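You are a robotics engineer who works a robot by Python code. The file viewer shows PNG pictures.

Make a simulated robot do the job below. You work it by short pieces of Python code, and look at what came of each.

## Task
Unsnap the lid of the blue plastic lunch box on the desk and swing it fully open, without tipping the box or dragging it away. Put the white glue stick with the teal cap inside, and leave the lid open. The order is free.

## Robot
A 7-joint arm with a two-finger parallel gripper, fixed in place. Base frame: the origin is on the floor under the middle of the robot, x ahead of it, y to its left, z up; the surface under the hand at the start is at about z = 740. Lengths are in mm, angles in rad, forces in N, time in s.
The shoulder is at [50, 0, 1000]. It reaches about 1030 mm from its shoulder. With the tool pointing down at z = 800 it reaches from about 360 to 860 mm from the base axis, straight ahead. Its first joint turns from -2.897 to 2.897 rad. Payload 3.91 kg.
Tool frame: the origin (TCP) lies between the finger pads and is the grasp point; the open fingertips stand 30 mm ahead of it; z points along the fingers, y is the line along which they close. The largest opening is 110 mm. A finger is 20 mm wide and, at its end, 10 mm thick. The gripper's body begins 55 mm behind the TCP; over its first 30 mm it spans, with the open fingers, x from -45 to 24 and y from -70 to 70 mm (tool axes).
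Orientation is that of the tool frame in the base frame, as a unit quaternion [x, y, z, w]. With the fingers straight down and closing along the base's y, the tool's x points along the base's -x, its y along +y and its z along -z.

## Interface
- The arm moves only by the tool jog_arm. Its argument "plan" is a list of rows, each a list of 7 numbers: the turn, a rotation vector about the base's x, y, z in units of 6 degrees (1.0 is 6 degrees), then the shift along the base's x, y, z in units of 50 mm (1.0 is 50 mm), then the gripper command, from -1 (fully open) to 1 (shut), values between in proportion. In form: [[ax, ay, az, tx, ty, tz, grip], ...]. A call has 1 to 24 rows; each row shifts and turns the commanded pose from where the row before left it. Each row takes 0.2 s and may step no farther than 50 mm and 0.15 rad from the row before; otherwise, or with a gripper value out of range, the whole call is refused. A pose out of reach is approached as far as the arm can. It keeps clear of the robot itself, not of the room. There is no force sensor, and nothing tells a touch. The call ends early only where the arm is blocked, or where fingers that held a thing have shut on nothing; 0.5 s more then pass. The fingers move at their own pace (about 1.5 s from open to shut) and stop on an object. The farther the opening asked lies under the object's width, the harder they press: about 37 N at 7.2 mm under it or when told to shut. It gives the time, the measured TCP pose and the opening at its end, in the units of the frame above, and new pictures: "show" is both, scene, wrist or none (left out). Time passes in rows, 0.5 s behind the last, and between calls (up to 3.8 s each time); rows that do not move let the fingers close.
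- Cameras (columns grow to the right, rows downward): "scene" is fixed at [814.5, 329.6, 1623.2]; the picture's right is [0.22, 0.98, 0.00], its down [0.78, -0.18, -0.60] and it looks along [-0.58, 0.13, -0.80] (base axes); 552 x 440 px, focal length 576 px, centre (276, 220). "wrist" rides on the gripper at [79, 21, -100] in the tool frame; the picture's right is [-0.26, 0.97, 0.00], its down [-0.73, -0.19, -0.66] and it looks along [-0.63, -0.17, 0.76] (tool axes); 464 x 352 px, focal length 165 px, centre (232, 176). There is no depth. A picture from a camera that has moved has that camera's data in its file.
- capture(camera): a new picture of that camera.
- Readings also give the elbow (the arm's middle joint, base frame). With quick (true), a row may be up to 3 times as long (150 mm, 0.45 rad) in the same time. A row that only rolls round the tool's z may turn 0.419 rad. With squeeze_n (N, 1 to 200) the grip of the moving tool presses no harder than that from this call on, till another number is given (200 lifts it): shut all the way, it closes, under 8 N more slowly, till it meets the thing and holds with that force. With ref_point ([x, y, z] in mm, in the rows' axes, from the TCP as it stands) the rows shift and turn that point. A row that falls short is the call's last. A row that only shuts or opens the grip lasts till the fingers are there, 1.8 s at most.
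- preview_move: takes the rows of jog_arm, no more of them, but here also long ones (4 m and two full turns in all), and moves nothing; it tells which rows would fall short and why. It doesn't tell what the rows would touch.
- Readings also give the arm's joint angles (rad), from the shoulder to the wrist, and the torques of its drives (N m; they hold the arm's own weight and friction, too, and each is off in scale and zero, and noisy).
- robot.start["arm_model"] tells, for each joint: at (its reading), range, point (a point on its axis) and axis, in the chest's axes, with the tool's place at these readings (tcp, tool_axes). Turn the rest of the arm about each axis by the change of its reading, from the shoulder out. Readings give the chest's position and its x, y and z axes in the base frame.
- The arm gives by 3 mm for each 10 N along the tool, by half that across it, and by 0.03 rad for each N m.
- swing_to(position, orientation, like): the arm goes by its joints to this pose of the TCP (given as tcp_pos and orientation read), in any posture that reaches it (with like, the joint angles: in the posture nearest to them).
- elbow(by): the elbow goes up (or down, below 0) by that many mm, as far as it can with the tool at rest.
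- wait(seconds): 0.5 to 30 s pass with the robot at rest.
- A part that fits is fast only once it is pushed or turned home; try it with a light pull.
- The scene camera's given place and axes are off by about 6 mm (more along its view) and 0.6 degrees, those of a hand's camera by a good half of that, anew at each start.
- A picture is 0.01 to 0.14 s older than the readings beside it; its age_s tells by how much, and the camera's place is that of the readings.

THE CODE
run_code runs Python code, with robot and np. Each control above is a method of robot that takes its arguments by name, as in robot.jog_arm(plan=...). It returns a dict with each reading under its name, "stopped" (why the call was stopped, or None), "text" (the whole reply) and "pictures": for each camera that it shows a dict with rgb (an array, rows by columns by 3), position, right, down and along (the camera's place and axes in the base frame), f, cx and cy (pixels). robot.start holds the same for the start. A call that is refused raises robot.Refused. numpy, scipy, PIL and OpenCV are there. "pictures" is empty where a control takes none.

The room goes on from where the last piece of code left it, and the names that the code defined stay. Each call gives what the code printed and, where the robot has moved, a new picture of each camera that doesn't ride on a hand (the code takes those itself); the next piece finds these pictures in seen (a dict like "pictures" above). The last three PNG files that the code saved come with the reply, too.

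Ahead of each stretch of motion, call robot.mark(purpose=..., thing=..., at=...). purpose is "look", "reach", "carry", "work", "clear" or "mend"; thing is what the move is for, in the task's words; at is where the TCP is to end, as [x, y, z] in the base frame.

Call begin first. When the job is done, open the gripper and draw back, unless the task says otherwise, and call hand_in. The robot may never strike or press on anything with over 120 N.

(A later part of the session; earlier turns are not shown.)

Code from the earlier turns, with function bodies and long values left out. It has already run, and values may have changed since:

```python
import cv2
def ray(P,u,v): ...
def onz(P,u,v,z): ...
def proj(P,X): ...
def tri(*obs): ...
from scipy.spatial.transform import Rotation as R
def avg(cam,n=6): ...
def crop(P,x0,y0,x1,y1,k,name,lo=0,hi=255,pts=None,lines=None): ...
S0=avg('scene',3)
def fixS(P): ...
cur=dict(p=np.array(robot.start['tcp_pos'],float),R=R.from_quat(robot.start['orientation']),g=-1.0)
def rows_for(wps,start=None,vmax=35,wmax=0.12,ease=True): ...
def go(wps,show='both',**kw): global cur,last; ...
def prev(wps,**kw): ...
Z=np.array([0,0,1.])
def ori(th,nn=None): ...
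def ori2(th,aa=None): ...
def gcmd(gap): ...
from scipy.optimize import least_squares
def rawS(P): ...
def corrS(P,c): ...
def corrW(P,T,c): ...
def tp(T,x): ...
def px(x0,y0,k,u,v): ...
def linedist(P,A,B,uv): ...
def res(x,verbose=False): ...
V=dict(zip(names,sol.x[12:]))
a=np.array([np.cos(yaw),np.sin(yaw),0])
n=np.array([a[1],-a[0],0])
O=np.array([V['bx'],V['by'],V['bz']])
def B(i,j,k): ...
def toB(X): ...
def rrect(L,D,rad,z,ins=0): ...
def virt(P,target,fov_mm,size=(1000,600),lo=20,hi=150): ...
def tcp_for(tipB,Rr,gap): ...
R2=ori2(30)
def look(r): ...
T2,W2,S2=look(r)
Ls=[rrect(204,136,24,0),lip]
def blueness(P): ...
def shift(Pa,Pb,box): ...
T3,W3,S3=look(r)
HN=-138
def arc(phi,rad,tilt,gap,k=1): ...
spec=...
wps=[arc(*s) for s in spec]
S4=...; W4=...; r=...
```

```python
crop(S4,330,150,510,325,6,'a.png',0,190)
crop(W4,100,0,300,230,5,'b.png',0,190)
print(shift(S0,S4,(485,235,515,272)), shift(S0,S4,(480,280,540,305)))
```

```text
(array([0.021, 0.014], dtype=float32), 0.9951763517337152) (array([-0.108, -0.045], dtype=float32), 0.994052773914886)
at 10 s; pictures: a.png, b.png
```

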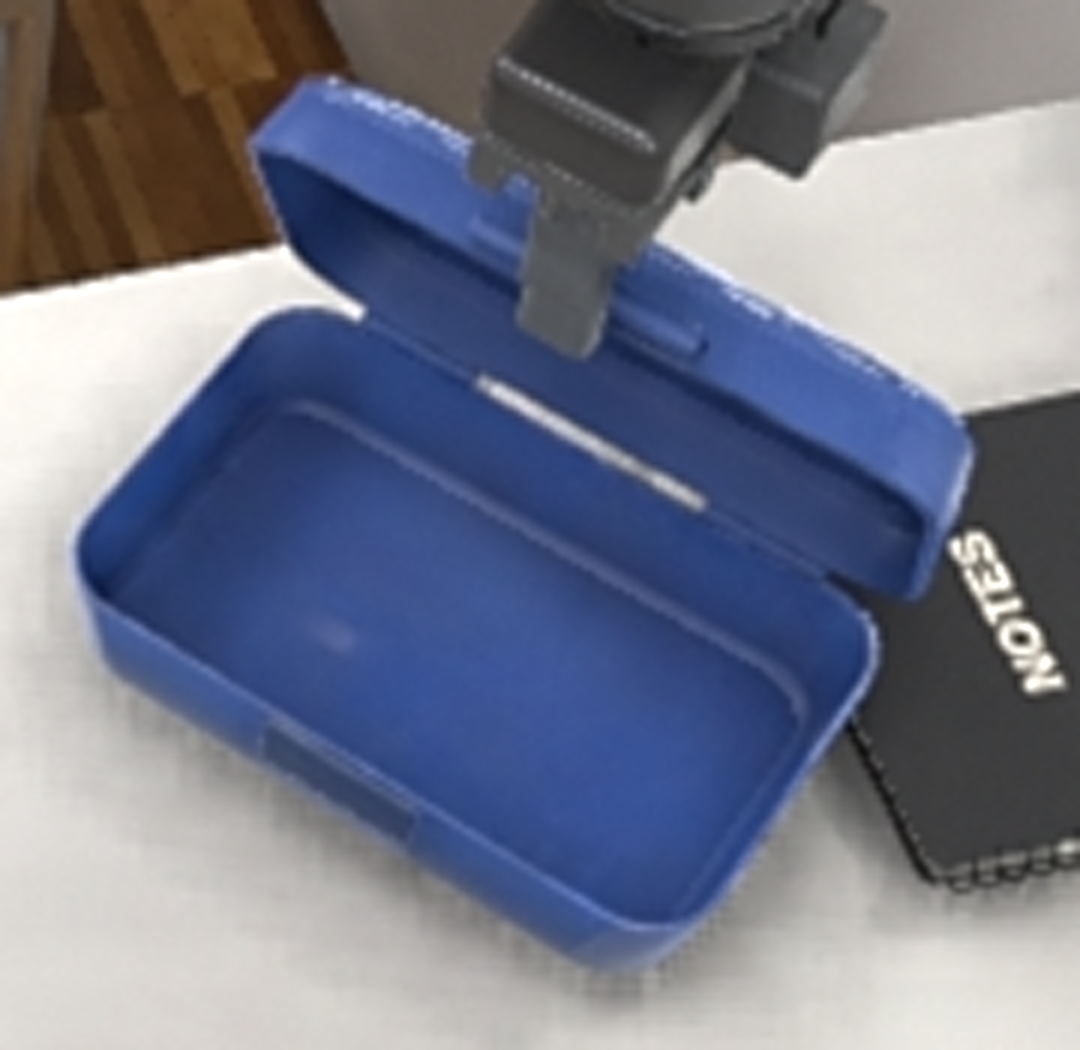

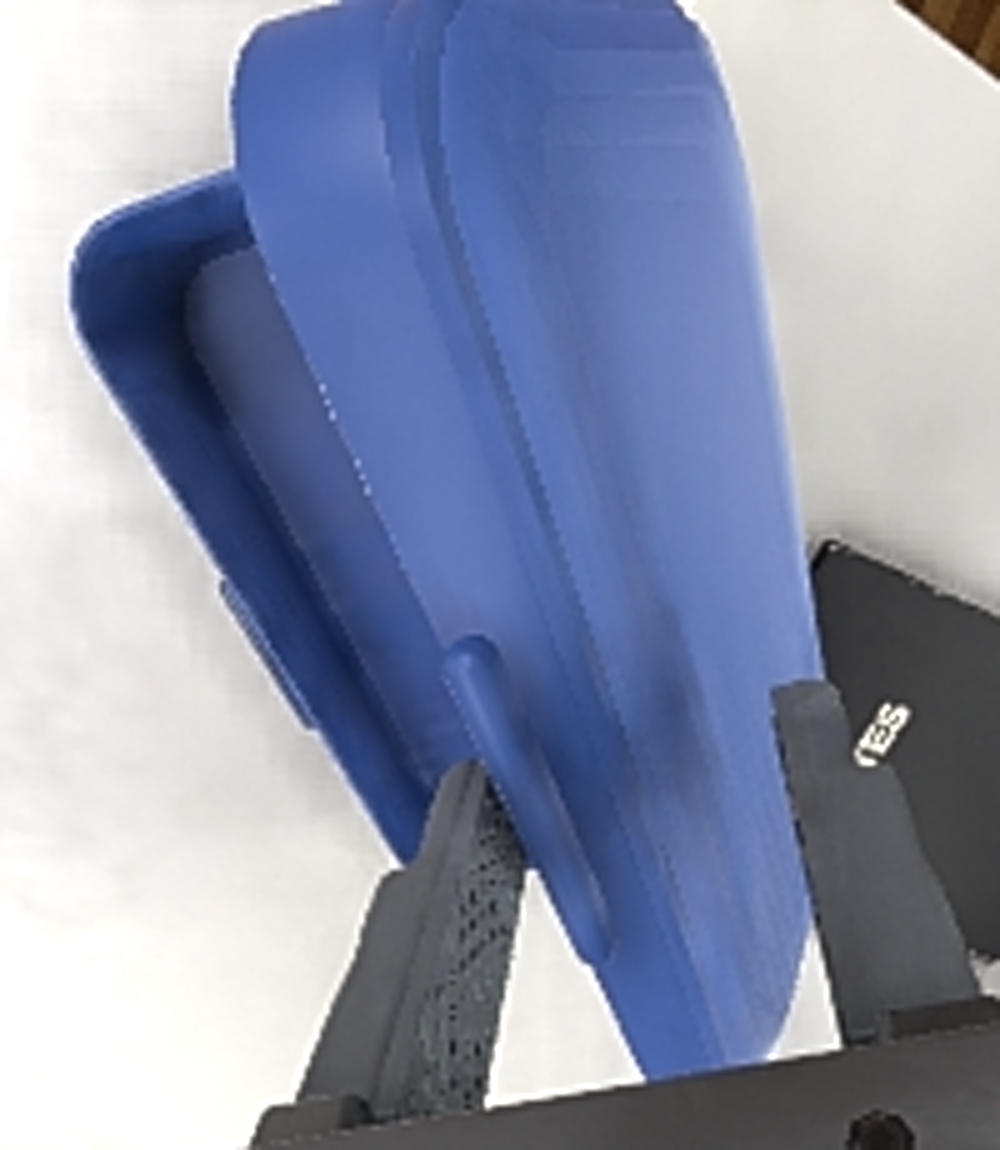

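```python
def outline(L,D,rad,m=12):
    pts=[]
    for (ci,cj,a0) in [(L/2-rad,-rad,0),(-L/2+rad,-rad,90),(-L/2+rad,-D+rad,180),(L/2-rad,-D+rad,270)]:
        for t in np.radians(np.linspace(a0,a0+90,m)): pts.append([ci+rad*np.cos(t),cj+rad*np.sin(t),0])
    return np.array(pts+[pts[0]])
def rotj(P,deg,hn,hz):
    f=np.radians(deg); P=np.array(P,float).copy(); j=P[:,1]-hn;k=P[:,2]-hz
    P[:,1]=hn+j*np.cos(f)-k*np.sin(f); P[:,2]=hz+j*np.sin(f)+k*np.cos(f); return P
def place(P,m):
    P=rotj(P,m['pitch'],-m['D']+10,-47); y=np.radians(m['dyaw']); i=P[:,0];j=P[:,1]+m['D']/2
    i2=i*np.cos(y)+j*np.sin(y)+m['da']; j2=-i*np.sin(y)+j*np.cos(y)-m['D']/2+m['dn']
    return O+i2[:,None]*a+j2[:,None]*n+(P[:,2:3]+m['dz'])*Z
def model(m):
    o=outline(m['L'],m['D'],m['rad'])
    return dict(base=place(o,m),lid=place(rotj(o,m['phi'],-m['D']-m['ho'],m['hz']),m))
def pd(poly,p):
    A=poly[:-1];d=poly[1:]-A; t=np.clip(((p-A)*d).sum(1)/((d*d).sum(1)+1e-12),0,1); e=p-(A+t[:,None]*d); k=np.argmin((e*e).sum(1))
    return np.linalg.norm(e[k])*np.sign(d[k,0]*e[k,1]-d[k,1]*e[k,0])
def fit(obs,m0,free):
    ks=list(free)
    def f(x):
        m=dict(m0);m.update(zip(ks,x)); M=model(m); r=[(m[k]-m0[k])/free[k] for k in ks]
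        for P,part,c,pts in obs:
            poly=proj(P,M[part]); r+=[pd(poly,px(*c,*p))/0.6 for p in pts]
        return np.array(r)
    s=least_squares(f,[m0[k] for k in ks],loss='soft_l1'); m=dict(m0);m.update(zip(ks,s.x.tolist()))
    sd=np.sqrt(np.diag(np.linalg.inv(s.jac.T@s.jac)))
    print('cost',round(s.cost,1),{k:(round(m[k],1),round(float(e),1)) for k,e in zip(ks,sd)}); return m
obs4=[(S4,'base',(330,150,6),[(73,555),(85,590),(500,858),(600,917),(650,932),(700,913),(800,780),(870,675),(880,640),(860,600),(600,457),(330,308),(290,310),(250,340),(160,435),(100,505)]),
(S4,'lid',(330,150,6),[(250,145),(275,225),(300,268),(360,305),(600,443),(880,597),(915,597),(932,520),(900,488),(760,408),(440,230),(300,155)]),
(W4,'base',(100,0,5),[(235,168),(150,195),(100,218),(72,265),(78,325),(150,455),(350,775),(400,862)]),
(W4,'lid',(100,0,5),[(231,100),(240,180),(270,270),(325,395),(368,490),(420,605),(620,1020),(645,1075),(245,45)])]
m0=dict(L=204,D=136,rad=24,ho=3,hz=0,phi=65,da=0,dn=-48,dz=0,dyaw=0,pitch=0)
m4=fit(obs4,m0,dict(L=5,D=5,rad=5,ho=3,hz=2,phi=20,da=20,dn=20,dz=2,dyaw=10,pitch=10))
M=model(m4)
crop(S4,330,150,510,325,6,'a.png',0,190,lines=[M['base'],M['lid']])
crop(W4,100,0,300,230,5,'b.png',0,190,lines=[M['base'],M['lid']])
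print('lid front',toB(place(rotj([[0,0,0],[0,6,1]],m4['phi'],-m4['D']-m4['ho'],m4['hz']),m4)[0]))
print('book',[toB(onz(S4,u,v,750)).round() for u,v in [(452,227),(486,296)]])
```

```text
cost 10.5 {'L': (206.8, 0.7), 'D': (134.5, 2.2), 'rad': (22.9, 1.2), 'ho': (2.3, 1.0), 'hz': (-0.2, 1.2), 'phi': (67.0, 1.4), 'da': (1.2, 0.3), 'dn': (-63.2, 0.9), 'dz': (-2.1, 2.3), 'dyaw': (-0.2, 0.2), 'pitch': (-2.6, 1.1)}
lid front [   1.25  -139.213  121.813]
book [array([  33., -244.,  -37.]), array([ 148., -149.,  -37.])]
at 10 s; pictures: a.png, b.png
```

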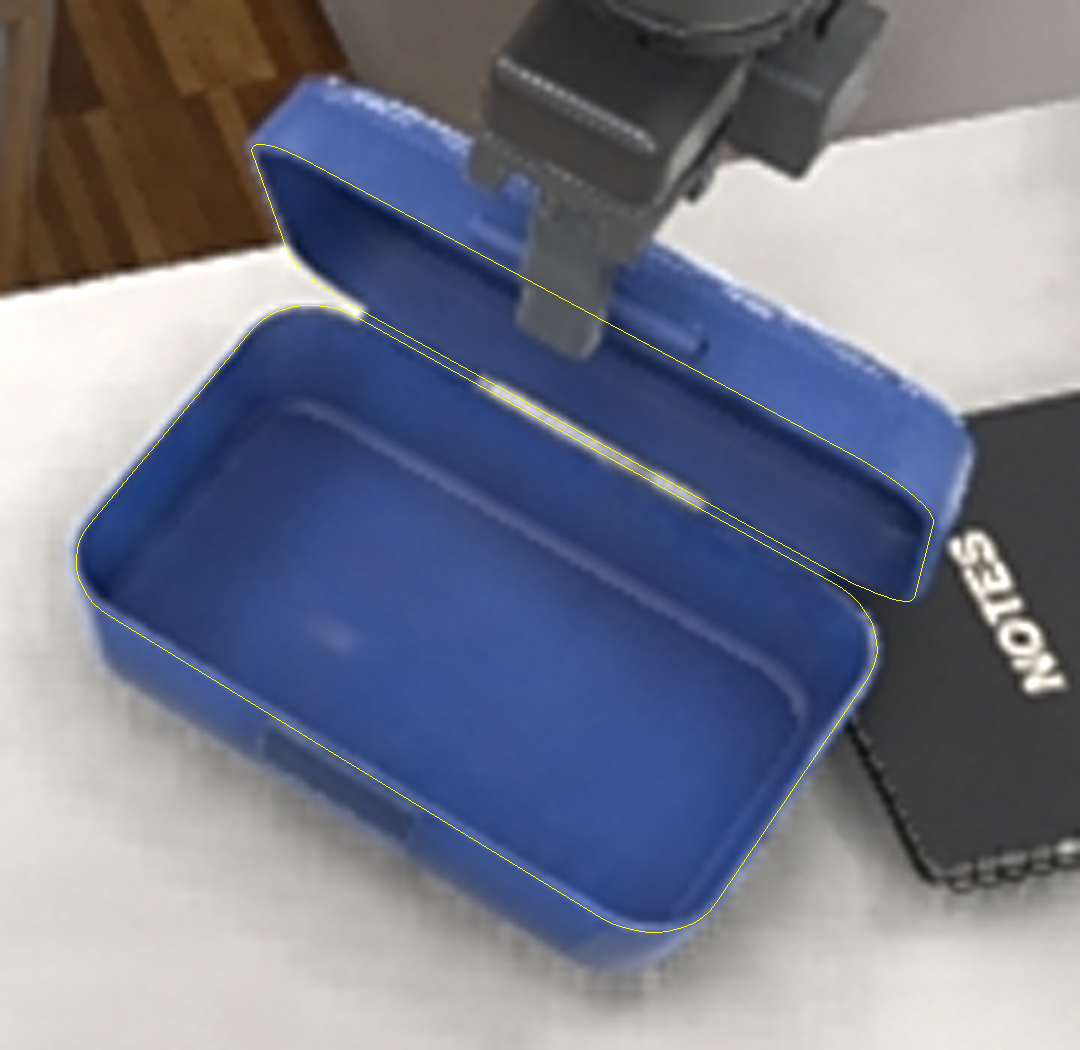

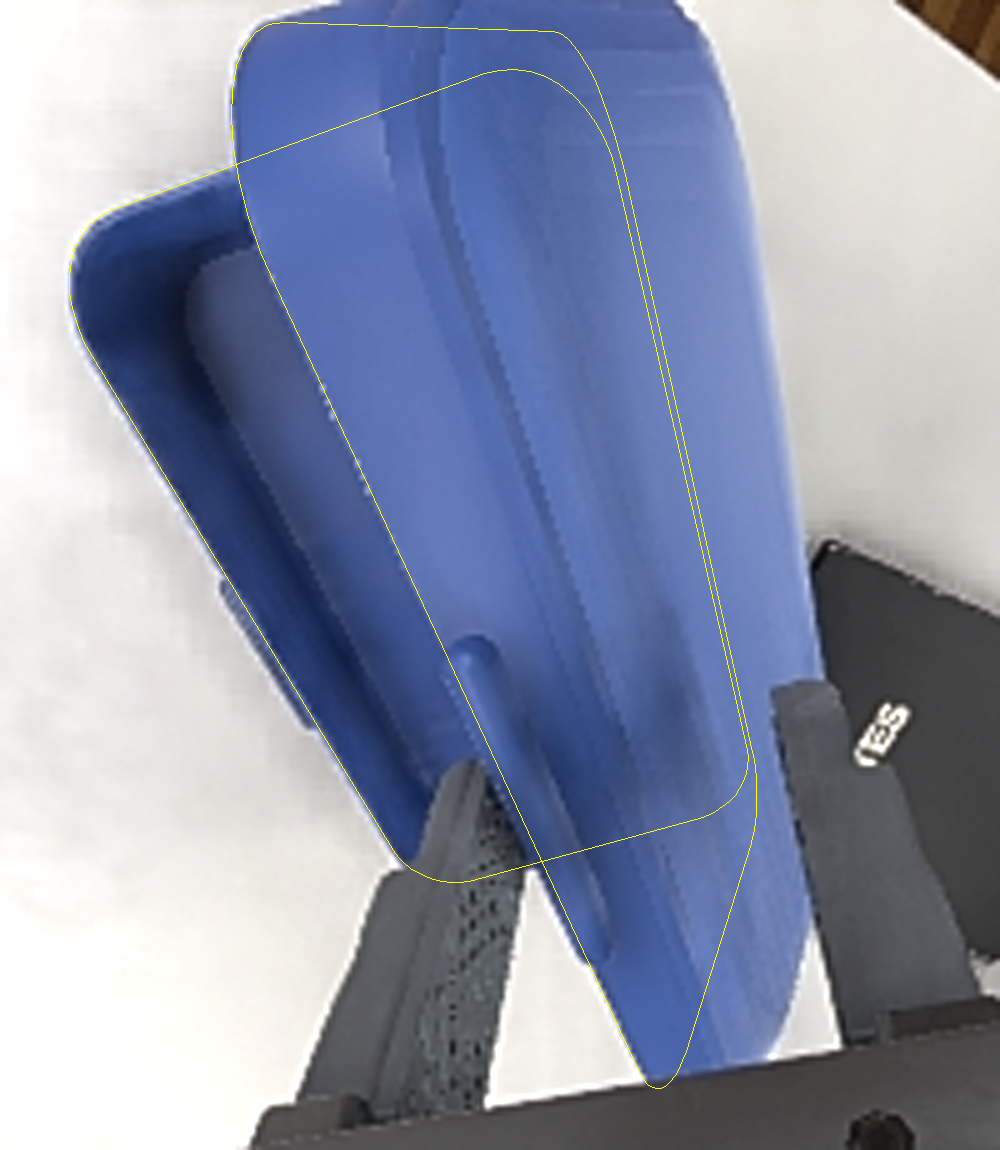

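```python
tgt=cur['p']+n*63+Z*0.5
robot.mark(purpose='mend',thing='lunch box, back to its place',at=tgt.tolist())
r=go([(cur['p'],None,1.0,1)],squeeze_n=10,show='none')
if 24<r['finger_gap']<44:
    p=cur['p'].copy()
    r=go([(p+(tgt-p)*f,None,1.0,1) for f in (0.07,0.22,0.41,0.6,0.79,0.93,1.0)])
T5,W5,S5=look(r)
print('tip',toB(tp(T5,[0,-r['finger_gap']/2,30])))
m5=dict(m4,dn=0,pitch=0,phi=67,dz=-2); M=model(m5)
crop(S5,300,160,490,350,6,'a.png',0,190,lines=[M['base'],M['lid']])
crop(W5,100,0,300,230,5,'b.png',0,190,lines=[M['base'],M['lid']])
```

```text
rows 1 t 12.2 tcp [301.2, 689.2, 936.2] err [ 0.6  1.3 -1.8] rot err [ 0.001 -0.001 -0.002] gap 33.0
 q [-1.262, 0.827, -0.141, 1.138, 0.253, 1.127, 0.382] tau [0.34, -27.1, -2.2, -11.33, 0.23, -0.11, -0.09] elbow [157.1, 316.1, 1257.6]
rows 7 t 14.1 tcp [340.3, 638.3, 939.2] err [-0.3 -0.9  0.7] rot err [ 0.003 -0.002 -0.003] gap 32.5
 q [-1.187, 0.745, -0.136, 1.285, 0.253, 1.073, 0.288] tau [-0.27, -25.4, -2.91, -11.89, 0.13, 0.03, 0.07] elbow [172.5, 287.1, 1281.5]
tip [ -0.722 -82.211 120.262]
at 14 s; pictures: scene, a.png, b.png
```

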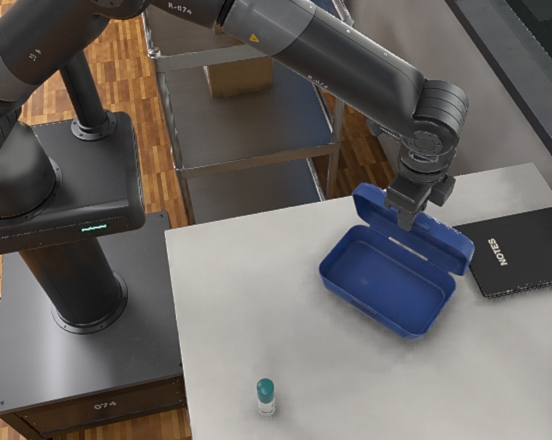

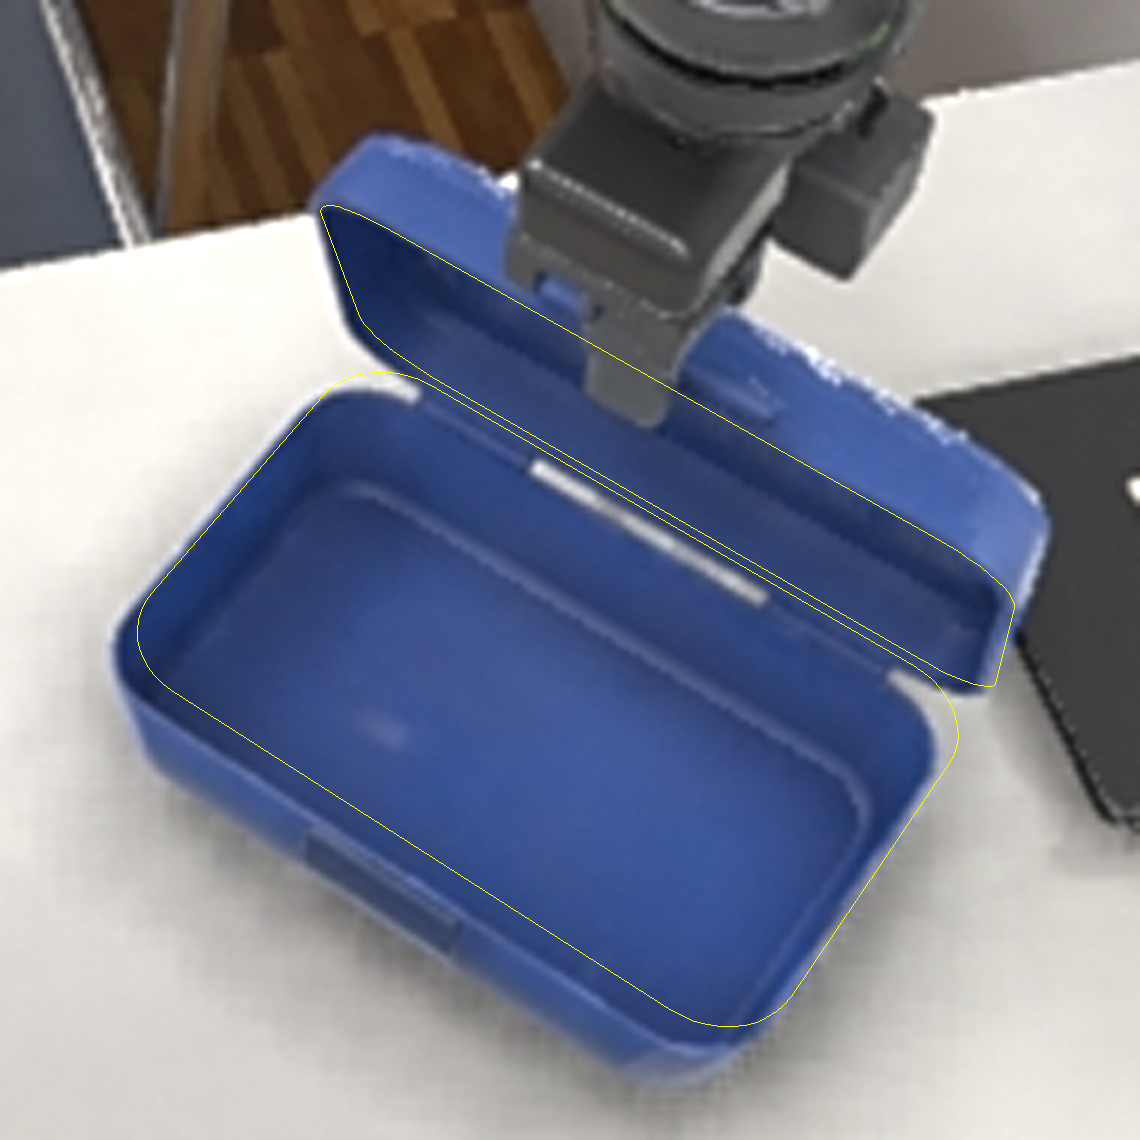

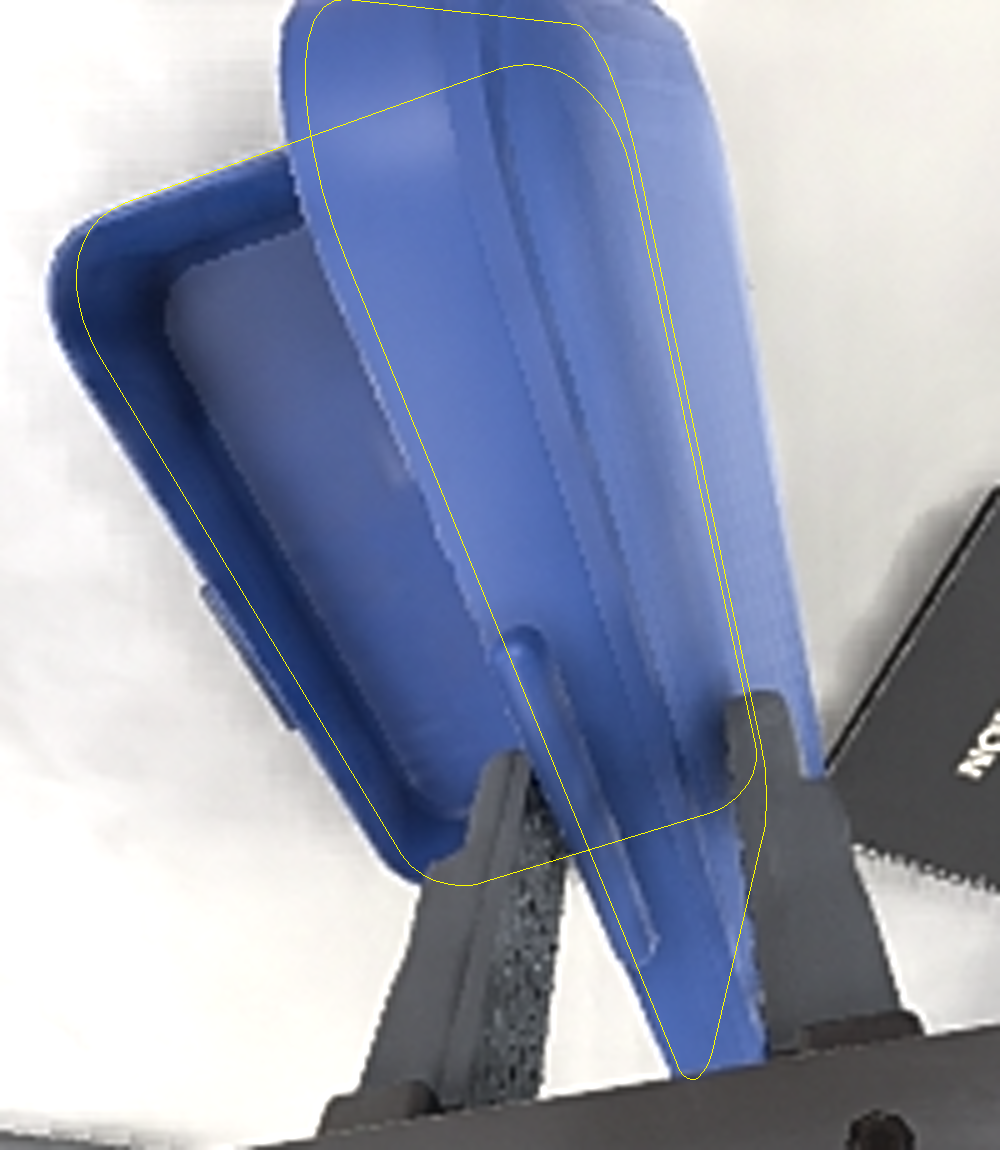

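```python
obs5=[(S5,'base',(300,160,6),[(110,655),(125,695),(250,780),(550,975),(650,1040),(700,1055),(750,1040),(850,895),(925,785),(936,745),(915,702),(650,543),(390,394),(350,390),(310,405),(220,510),(140,600)]),
(S5,'lid',(300,160,6),[(310,210),(330,280),(350,340),(400,378),(650,526),(950,690),(990,690),(1005,610),(970,570),(850,495),(500,295),(370,215)]),
(W5,'base',(100,0,5),[(285,150),(150,195),(90,220),(50,280),(55,335),(130,465),(340,795),(390,870)]),
(W5,'lid',(100,0,5),[(279,70),(288,160),(312,255),(375,395),(430,520),(470,600),(645,1000),(672,1065)])]
m5=fit(obs5,dict(m4,dn=10,pitch=0,phi=71,dz=-2),dict(L=2,D=2,rad=2,ho=1,hz=1,phi=20,da=20,dn=20,dz=2,dyaw=10,pitch=0.5))
hn5=-m5['D']-m5['ho']+m5['dn']; hz5=m5['dz']+m5['hz']; print(hn5,hz5)
tB=toB(tp(T5,[0,-16.3,30])); print('tip r,ang',np.hypot(tB[1]-hn5,tB[2]-hz5),np.degrees(np.arctan2(tB[2]-hz5,tB[1]-hn5)))
Hp=B(0,hn5,hz5)
def about(deg,g=1.0,k=1):
    Q=R.from_rotvec(-a*np.radians(deg)); return (Hp+Q.apply(cur['p']-Hp),Q*cur['R'],g,k)
print(toB(about(20)[0]),toB(cur['p']))
prev([about(d) for d in range(5,61,5)])
```

```text
cost 20.1 {'L': (205.6, 0.7), 'D': (136.1, 1.4), 'rad': (23.8, 1.2), 'ho': (3.1, 0.8), 'hz': (-1.3, 1.0), 'phi': (69.8, 1.0), 'da': (0.3, 0.3), 'dn': (8.7, 0.7), 'dz': (-3.5, 1.6), 'dyaw': (0.1, 0.2), 'pitch': (-0.8, 0.7)}
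-130.48972456219653 -4.766036571112837
tip r,ang 134.036797688327 68.86555404438515
[  -0.    -150.219  154.399] [ -0.    -94.591 151.548]
would fall short: row 8, 9, 10, 11, 12 (row 8: the arm is stretched; short by 4.0 mm and 0.017 rad; no clear posture reaches the last pose from here)
at 14 s; pictures: scene
```

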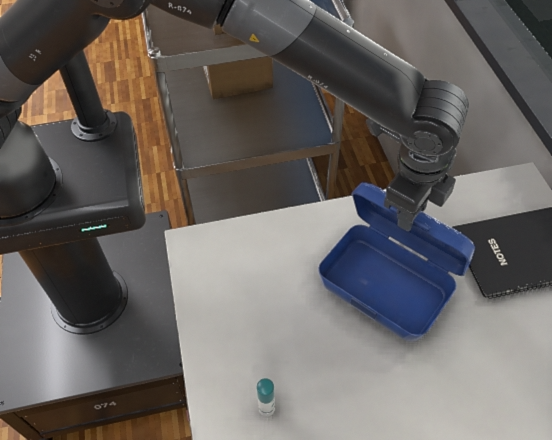

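```python
Hp=B(0,-130,-3)
wps=[about(d) for d in (2,6,10,14,18,21.5,24)]
wps.append((wps[-1][0],None,gcmd(50),1))
robot.mark(purpose='work',thing='lid of the lunch box',at=wps[-1][0].tolist())
r=go(wps)
T6,W6,S6=look(r)
print('tip',toB(tp(T6,[0,-r['finger_gap']/2,30])),toB(tp(T6,[0,r['finger_gap']/2,30])))
m6=dict(m5,phi=94); M=model(m6)
crop(S6,310,140,510,350,5,'a.png',0,190,lines=[M['base'],M['lid']])
crop(W6,60,0,300,230,5,'b.png',0,190,lines=[M['base'],M['lid']])
```

```text
rows 8 t 16.2 tcp [301.4, 691.6, 938.3] err [ 2.6  1.4 -1.2] rot err [ 0.002  0.002 -0.003] gap 49.9
 q [-1.403, 0.986, -0.284, 0.871, -0.002, 1.45, 0.545] tau [0.49, -29.19, -3.48, -11.24, -0.2, 0.22, -0.03] elbow [122.5, 363.7, 1198.6]
tip [   2.805 -127.766  129.306] [   2.956 -175.768  115.673]
at 16 s; pictures: scene, a.png, b.png
```

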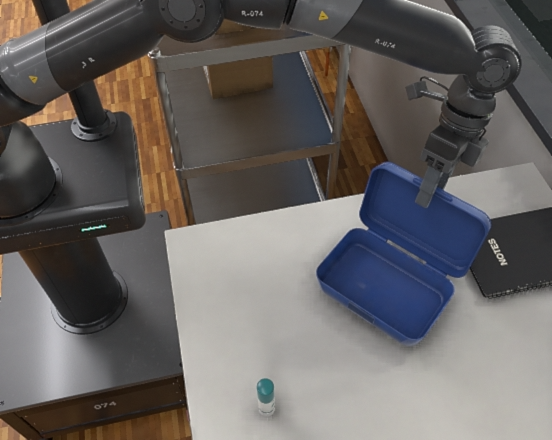

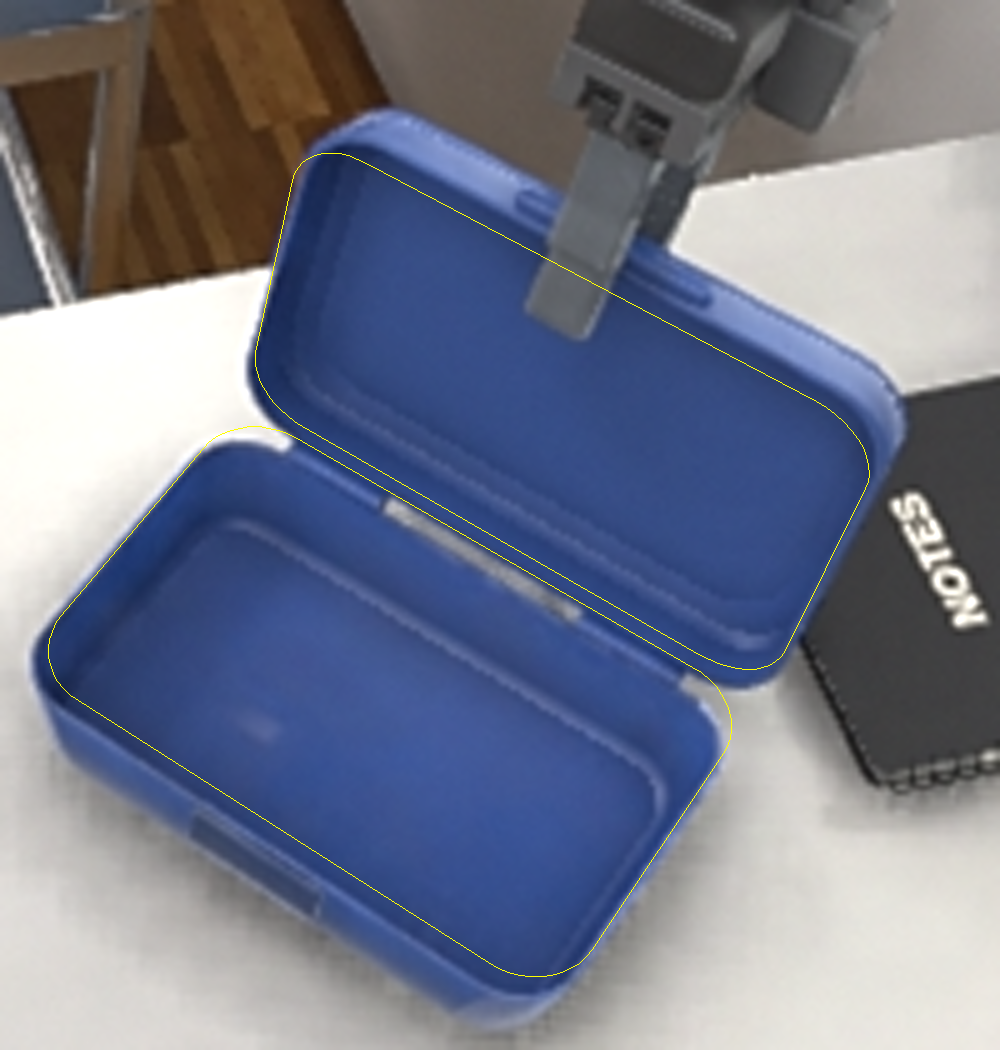

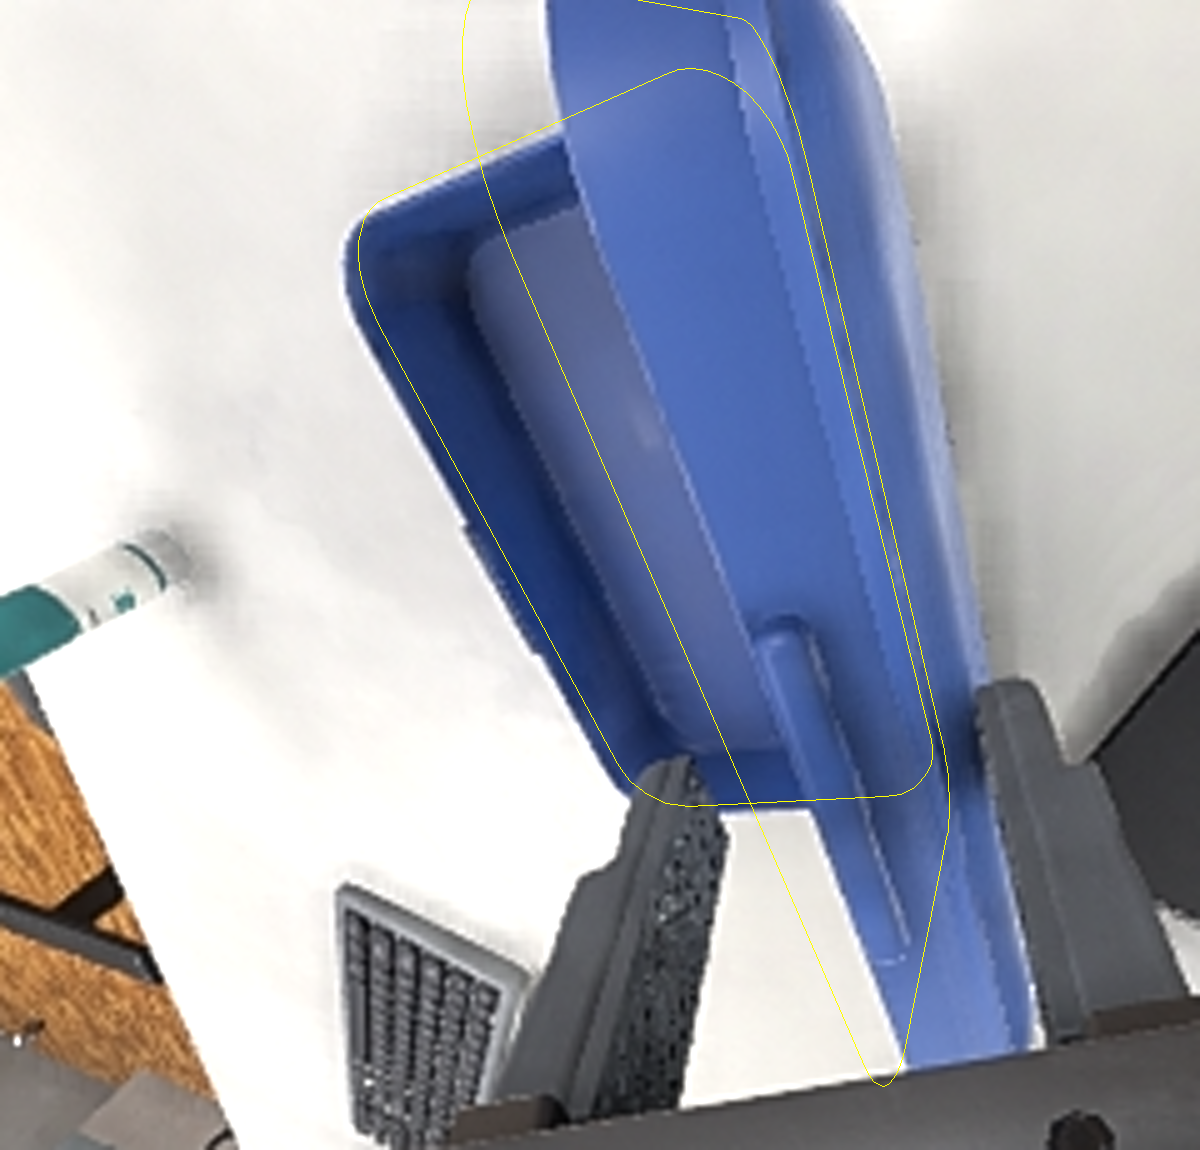

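```python
def outer(psi,tilt,gap,gc):
    Rr=ori2(tilt); f=np.radians(psi)
    C=B(0,-123+143*np.cos(f),-3+143*np.sin(f))
    return (C-Rr.apply([0,gap/2,30-13]),Rr,gcmd(gc),1)
print(toB(outer(113.5,106,50,50)[0]),toB(cur['p']))
spec=[(115,105.5,54,60),(118,105,62,70),(121,104,71,79),(124,103,80,88),(127,102,89,97),(130,101,98,104),(133,100,105,110),(136,99,110,110),(138,98.5,110,110)]
wps=[outer(*s) for s in spec]
r=prev(wps)
robot.mark(purpose='work',thing='lid of the lunch box',at=wps[-1][0].tolist())
r=go(wps)
T7,W7,S7=look(r)
print('tip',toB(tp(T7,[0,-r['finger_gap']/2,30])),toB(tp(T7,[0,r['finger_gap']/2,30])))
m7=dict(m5,phi=120,dn=16,da=2); M=model(m7)
crop(S7,310,140,530,350,5,'a.png',0,190,lines=[M['base'],M['lid']])
crop(W7,60,0,340,230,4,'b.png',0,190,lines=[M['base'],M['lid']])
```

```text
[   0.    -160.675  151.372] [  -0.    -160.513  152.589]
every row is in reach
rows 9 t 18.5 tcp [288.9, 704.0, 902.2] err [ 0.8  0.8 -2.4] rot err [-0.005  0.    -0.004] gap 109.9
 q [-1.379, 0.99, -0.23, 0.929, 0.066, 1.321, 0.541] tau [0.42, -28.66, -2.42, -11.65, -0.05, 0.2, 0.0] elbow [129.3, 363.2, 1198.7]
tip [   0.837 -118.62    93.913] [   1.191 -227.252   77.275]
at 18 s; pictures: scene, a.png, b.png
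```

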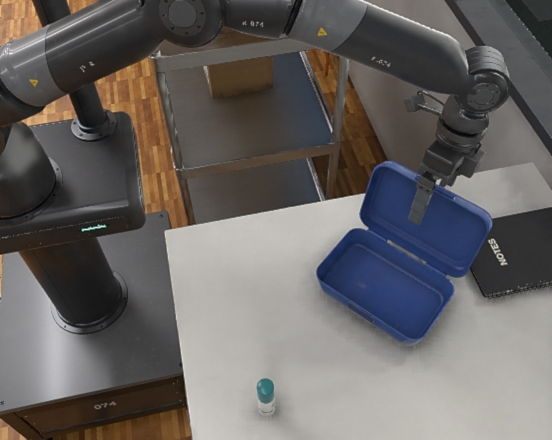

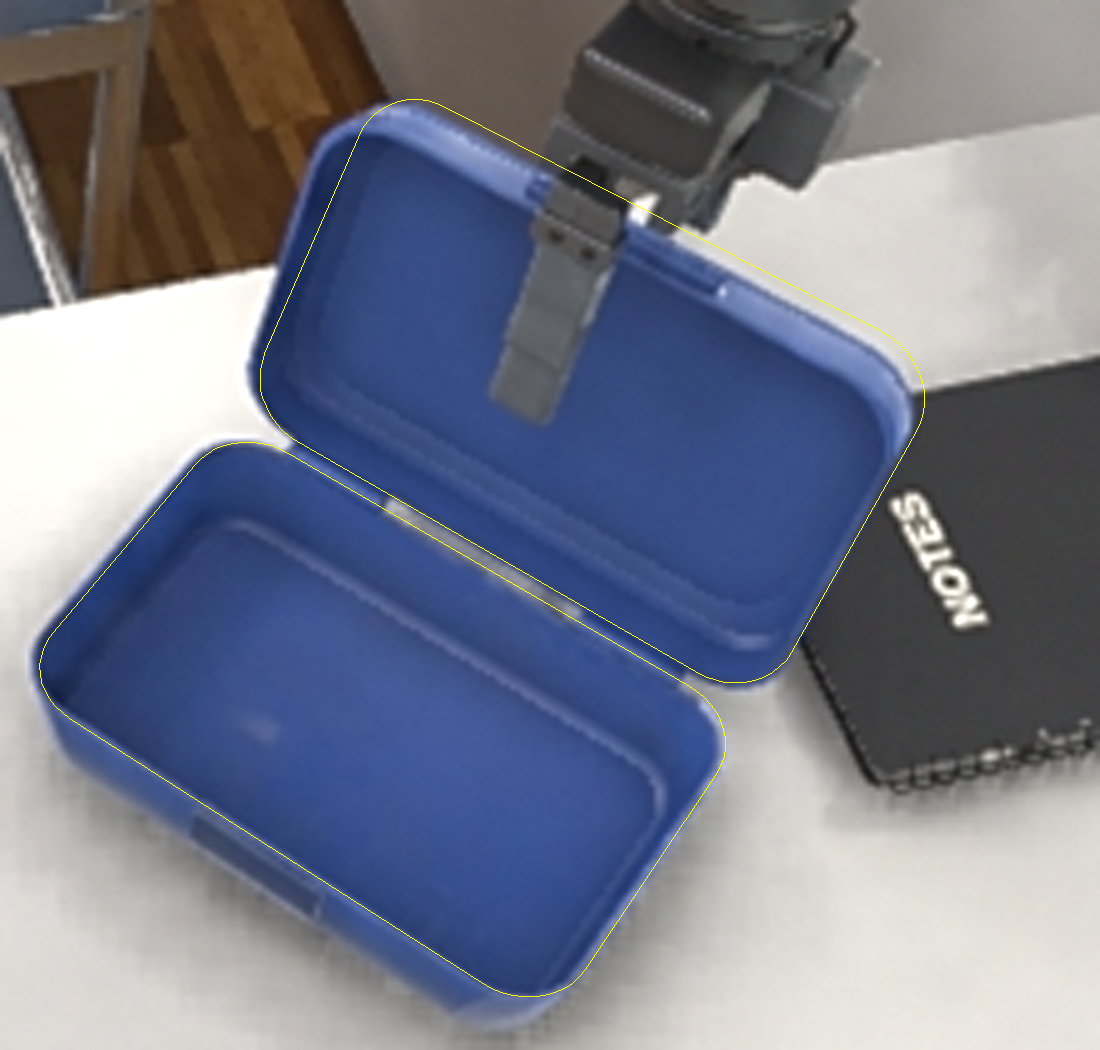

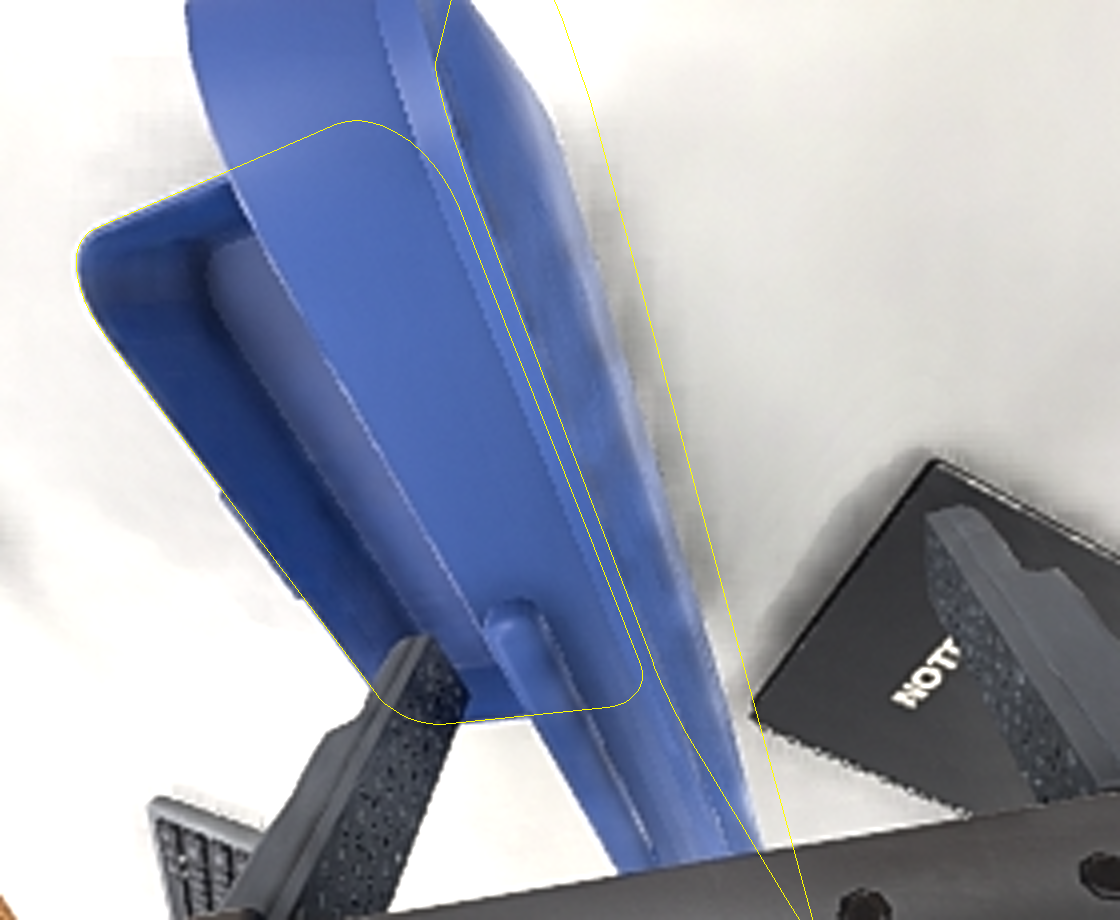

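```python
obs7=[(S7,'base',(310,140,5),[(30,665),(42,703),(150,775),(400,935),(480,988),(520,1000),(565,985),(650,865),(715,770),(724,735),(700,697),(480,563),(270,444),(235,441),(200,458),(120,548),(55,620)]),
(S7,'lid',(310,140,5),[(249,370),(255,405),(285,435),(480,548),(720,686),(760,684),(790,650),(850,530),(280,255)]),
(W7,'base',(60,0,4),[(228,175),(150,208),(95,232),(77,265),(88,310),(150,395),(340,650),(372,692),(500,720)]),
(W7,'lid',(60,0,4),[(187,30),(200,105),(232,180),(300,332),(360,432),(420,528),(470,608),(560,770),(610,860)])]
m7=fit(obs7,dict(m5,dn=16,pitch=0,phi=104,dz=-2),dict(L=2,D=2,rad=2,ho=1,hz=1,phi=20,da=20,dn=20,dz=2,dyaw=10,pitch=2))
M=model(m7)
crop(S7,310,140,530,350,5,'a.png',0,190,lines=[M['base'],M['lid']])
def cyl(c,rad,z): return [np.array([c[0]+rad*np.cos(t),c[1]+rad*np.sin(t),z]) for t in np.linspace(0,2*np.pi,25)]
G=np.array([V['gx'],V['gy'],786.])
crop(S7,240,365,295,425,14,'b.png',0,230,lines=[cyl(G,12.3,z) for z in (740,800,834)])
crop(W6,20,90,120,160,9,'c.png',0,230,lines=[cyl(G,12.3,z) for z in (740,800,834)])
def ori3(th):
    th=np.radians(th); z=a*np.cos(th)-Z*np.sin(th); y=-n
    return R.from_matrix(np.stack([np.cross(y,z),y,z],1))
Rg=ori3(35); zg=Rg.apply([0,0,1]); pg=G-zg*21; pre=pg-zg*55
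Rp=ori3(125); Cp=B(-5,-45,0); Cp[2]=757; pp=Cp-Rp.apply([0,0,21])
print(toB(cur['p']),toB(pre),pre,pp)
prev([(B(0,-130,205),ori2(92),-1,2),(B(-90,130,150),ori3(55),0,3),(pre,Rg,0,3),(pg,Rg,0,1),(pg+Z*80,Rg,1,1),(pp+Z*100,Rp,1,6),(pp,Rp,1,2),(pp+Z*180,ori3(110),0,2)])
```

```text
cost 19.8 {'L': (204.4, 0.6), 'D': (135.9, 1.2), 'rad': (23.9, 1.1), 'ho': (2.2, 0.6), 'hz': (-1.5, 1.0), 'phi': (106.8, 1.5), 'da': (1.8, 0.3), 'dn': (16.3, 0.7), 'dz': (-1.1, 1.5), 'dyaw': (-0.1, 0.2), 'pitch': (-2.1, 0.7)}
[  -0.    -177.387  117.628] [-93.212 230.317  42.64 ] [474.588 328.88  829.592] [377.498 605.33  774.202]
every row is in reach
at 18 s; pictures: scene, a.png, b.png, c.png
```

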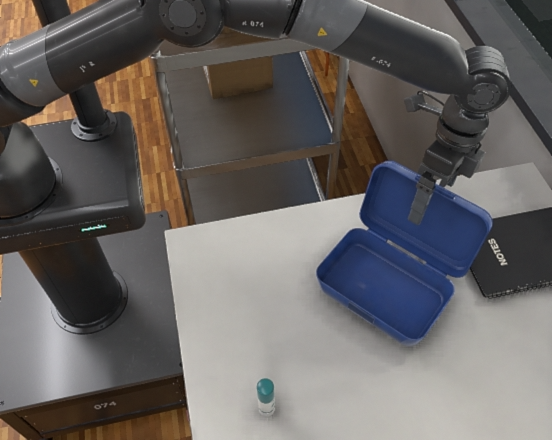

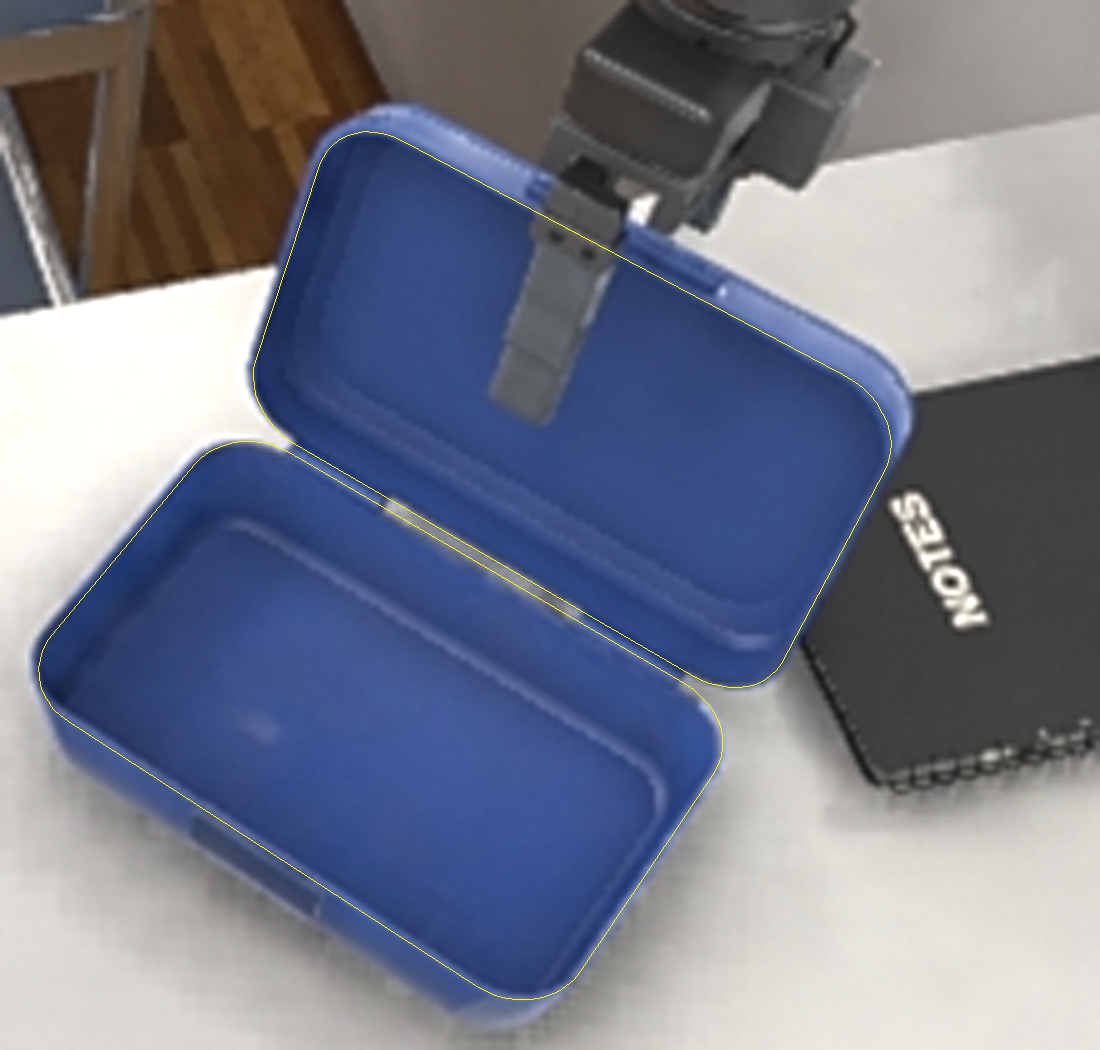

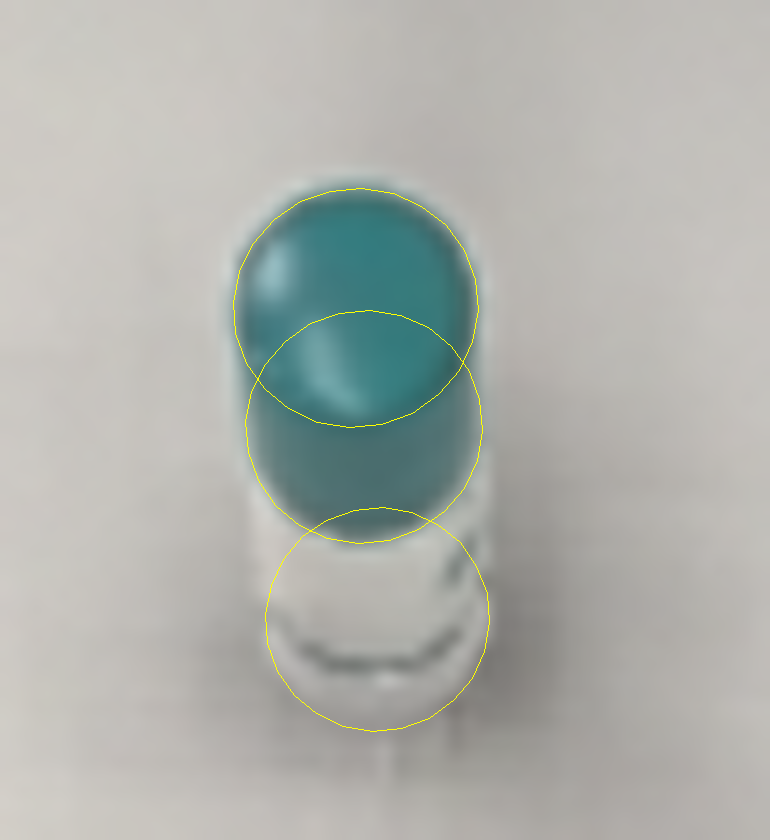

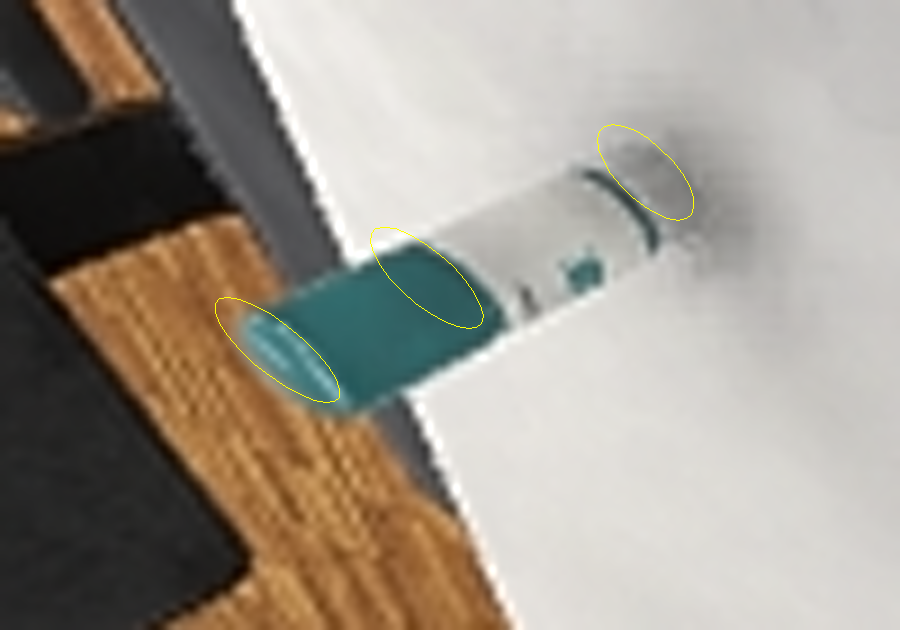

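```python
from scipy.interpolate import PchipInterpolator, CubicSpline
from scipy.spatial.transform import Slerp
def spline(keys):
    # keys: (row index, pos, rot, grip)
    ts=[0]+[k[0] for k in keys]; P=PchipInterpolator(ts,np.array([toB(cur['p'])]+[toB(k[1]) for k in keys]))
    Rs=Slerp(ts,R.concatenate([cur['R']]+[k[2] for k in keys])); gs=[cur['g']]+[k[3] for k in keys]
    return [(B(*P(t)),Rs(t),float(np.interp(t,ts,gs)),1) for t in range(1,ts[-1]+1)]
G=G+a*1.5; pg=G-zg*21; pre=pg-zg*55
keys=[(2,B(0,-168,165),ori2(96),-1),(4,B(-3,-128,202),ori2(92),-1),(6,B(-22,-55,205),ori3(80),-0.8),(10,B(-72,90,162),ori3(58),gcmd(70)),(14,B(-106,205,85),ori3(38),gcmd(56)),(17,pre,Rg,gcmd(56))]
wps=spline(keys)
rows,_=rows_for(wps); print(np.round([np.linalg.norm(r_[3:6])*50 for r_ in rows]),np.round([np.radians(np.linalg.norm(r_[:3])*6) for r_ in rows],2))
r=prev(wps)
if 'every row' in r['text']:
    robot.mark(purpose='reach',thing='white glue stick with the teal cap',at=pg.tolist())
    r=go(wps)
    T8,W8,S8=look(r)
    crop(W8,100,20,360,260,4,'a.png',0,230,lines=[cyl(G,12.3,z) for z in (740,800,834)])
    crop(S8,150,140,520,440,3,'b.png',0,230,lines=[M['base'],M['lid']])
```

```text
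[25. 23. 28. 28. 35. 41. 39. 41. 41. 39. 39. 41. 37. 27. 20. 18. 16.] [0.02 0.02 0.03 0.03 0.09 0.09 0.1  0.1  0.1  0.1  0.09 0.09 0.09 0.09
 0.02 0.02 0.02]
every row is in reach
rows 17 t 22.5 tcp [476.2, 329.3, 827.5] err [ 0.5 -0.5 -2.1] rot err [0.001 0.004 0.002] gap 64.5
 q [-1.016, 0.611, -0.405, 2.391, -0.195, -0.803, 0.321] tau [0.77, -16.98, -3.39, -4.69, 0.37, -0.9, -0.04] elbow [205.5, 222.3, 1324.5]
at 23 s; pictures: scene, a.png, b.png
```

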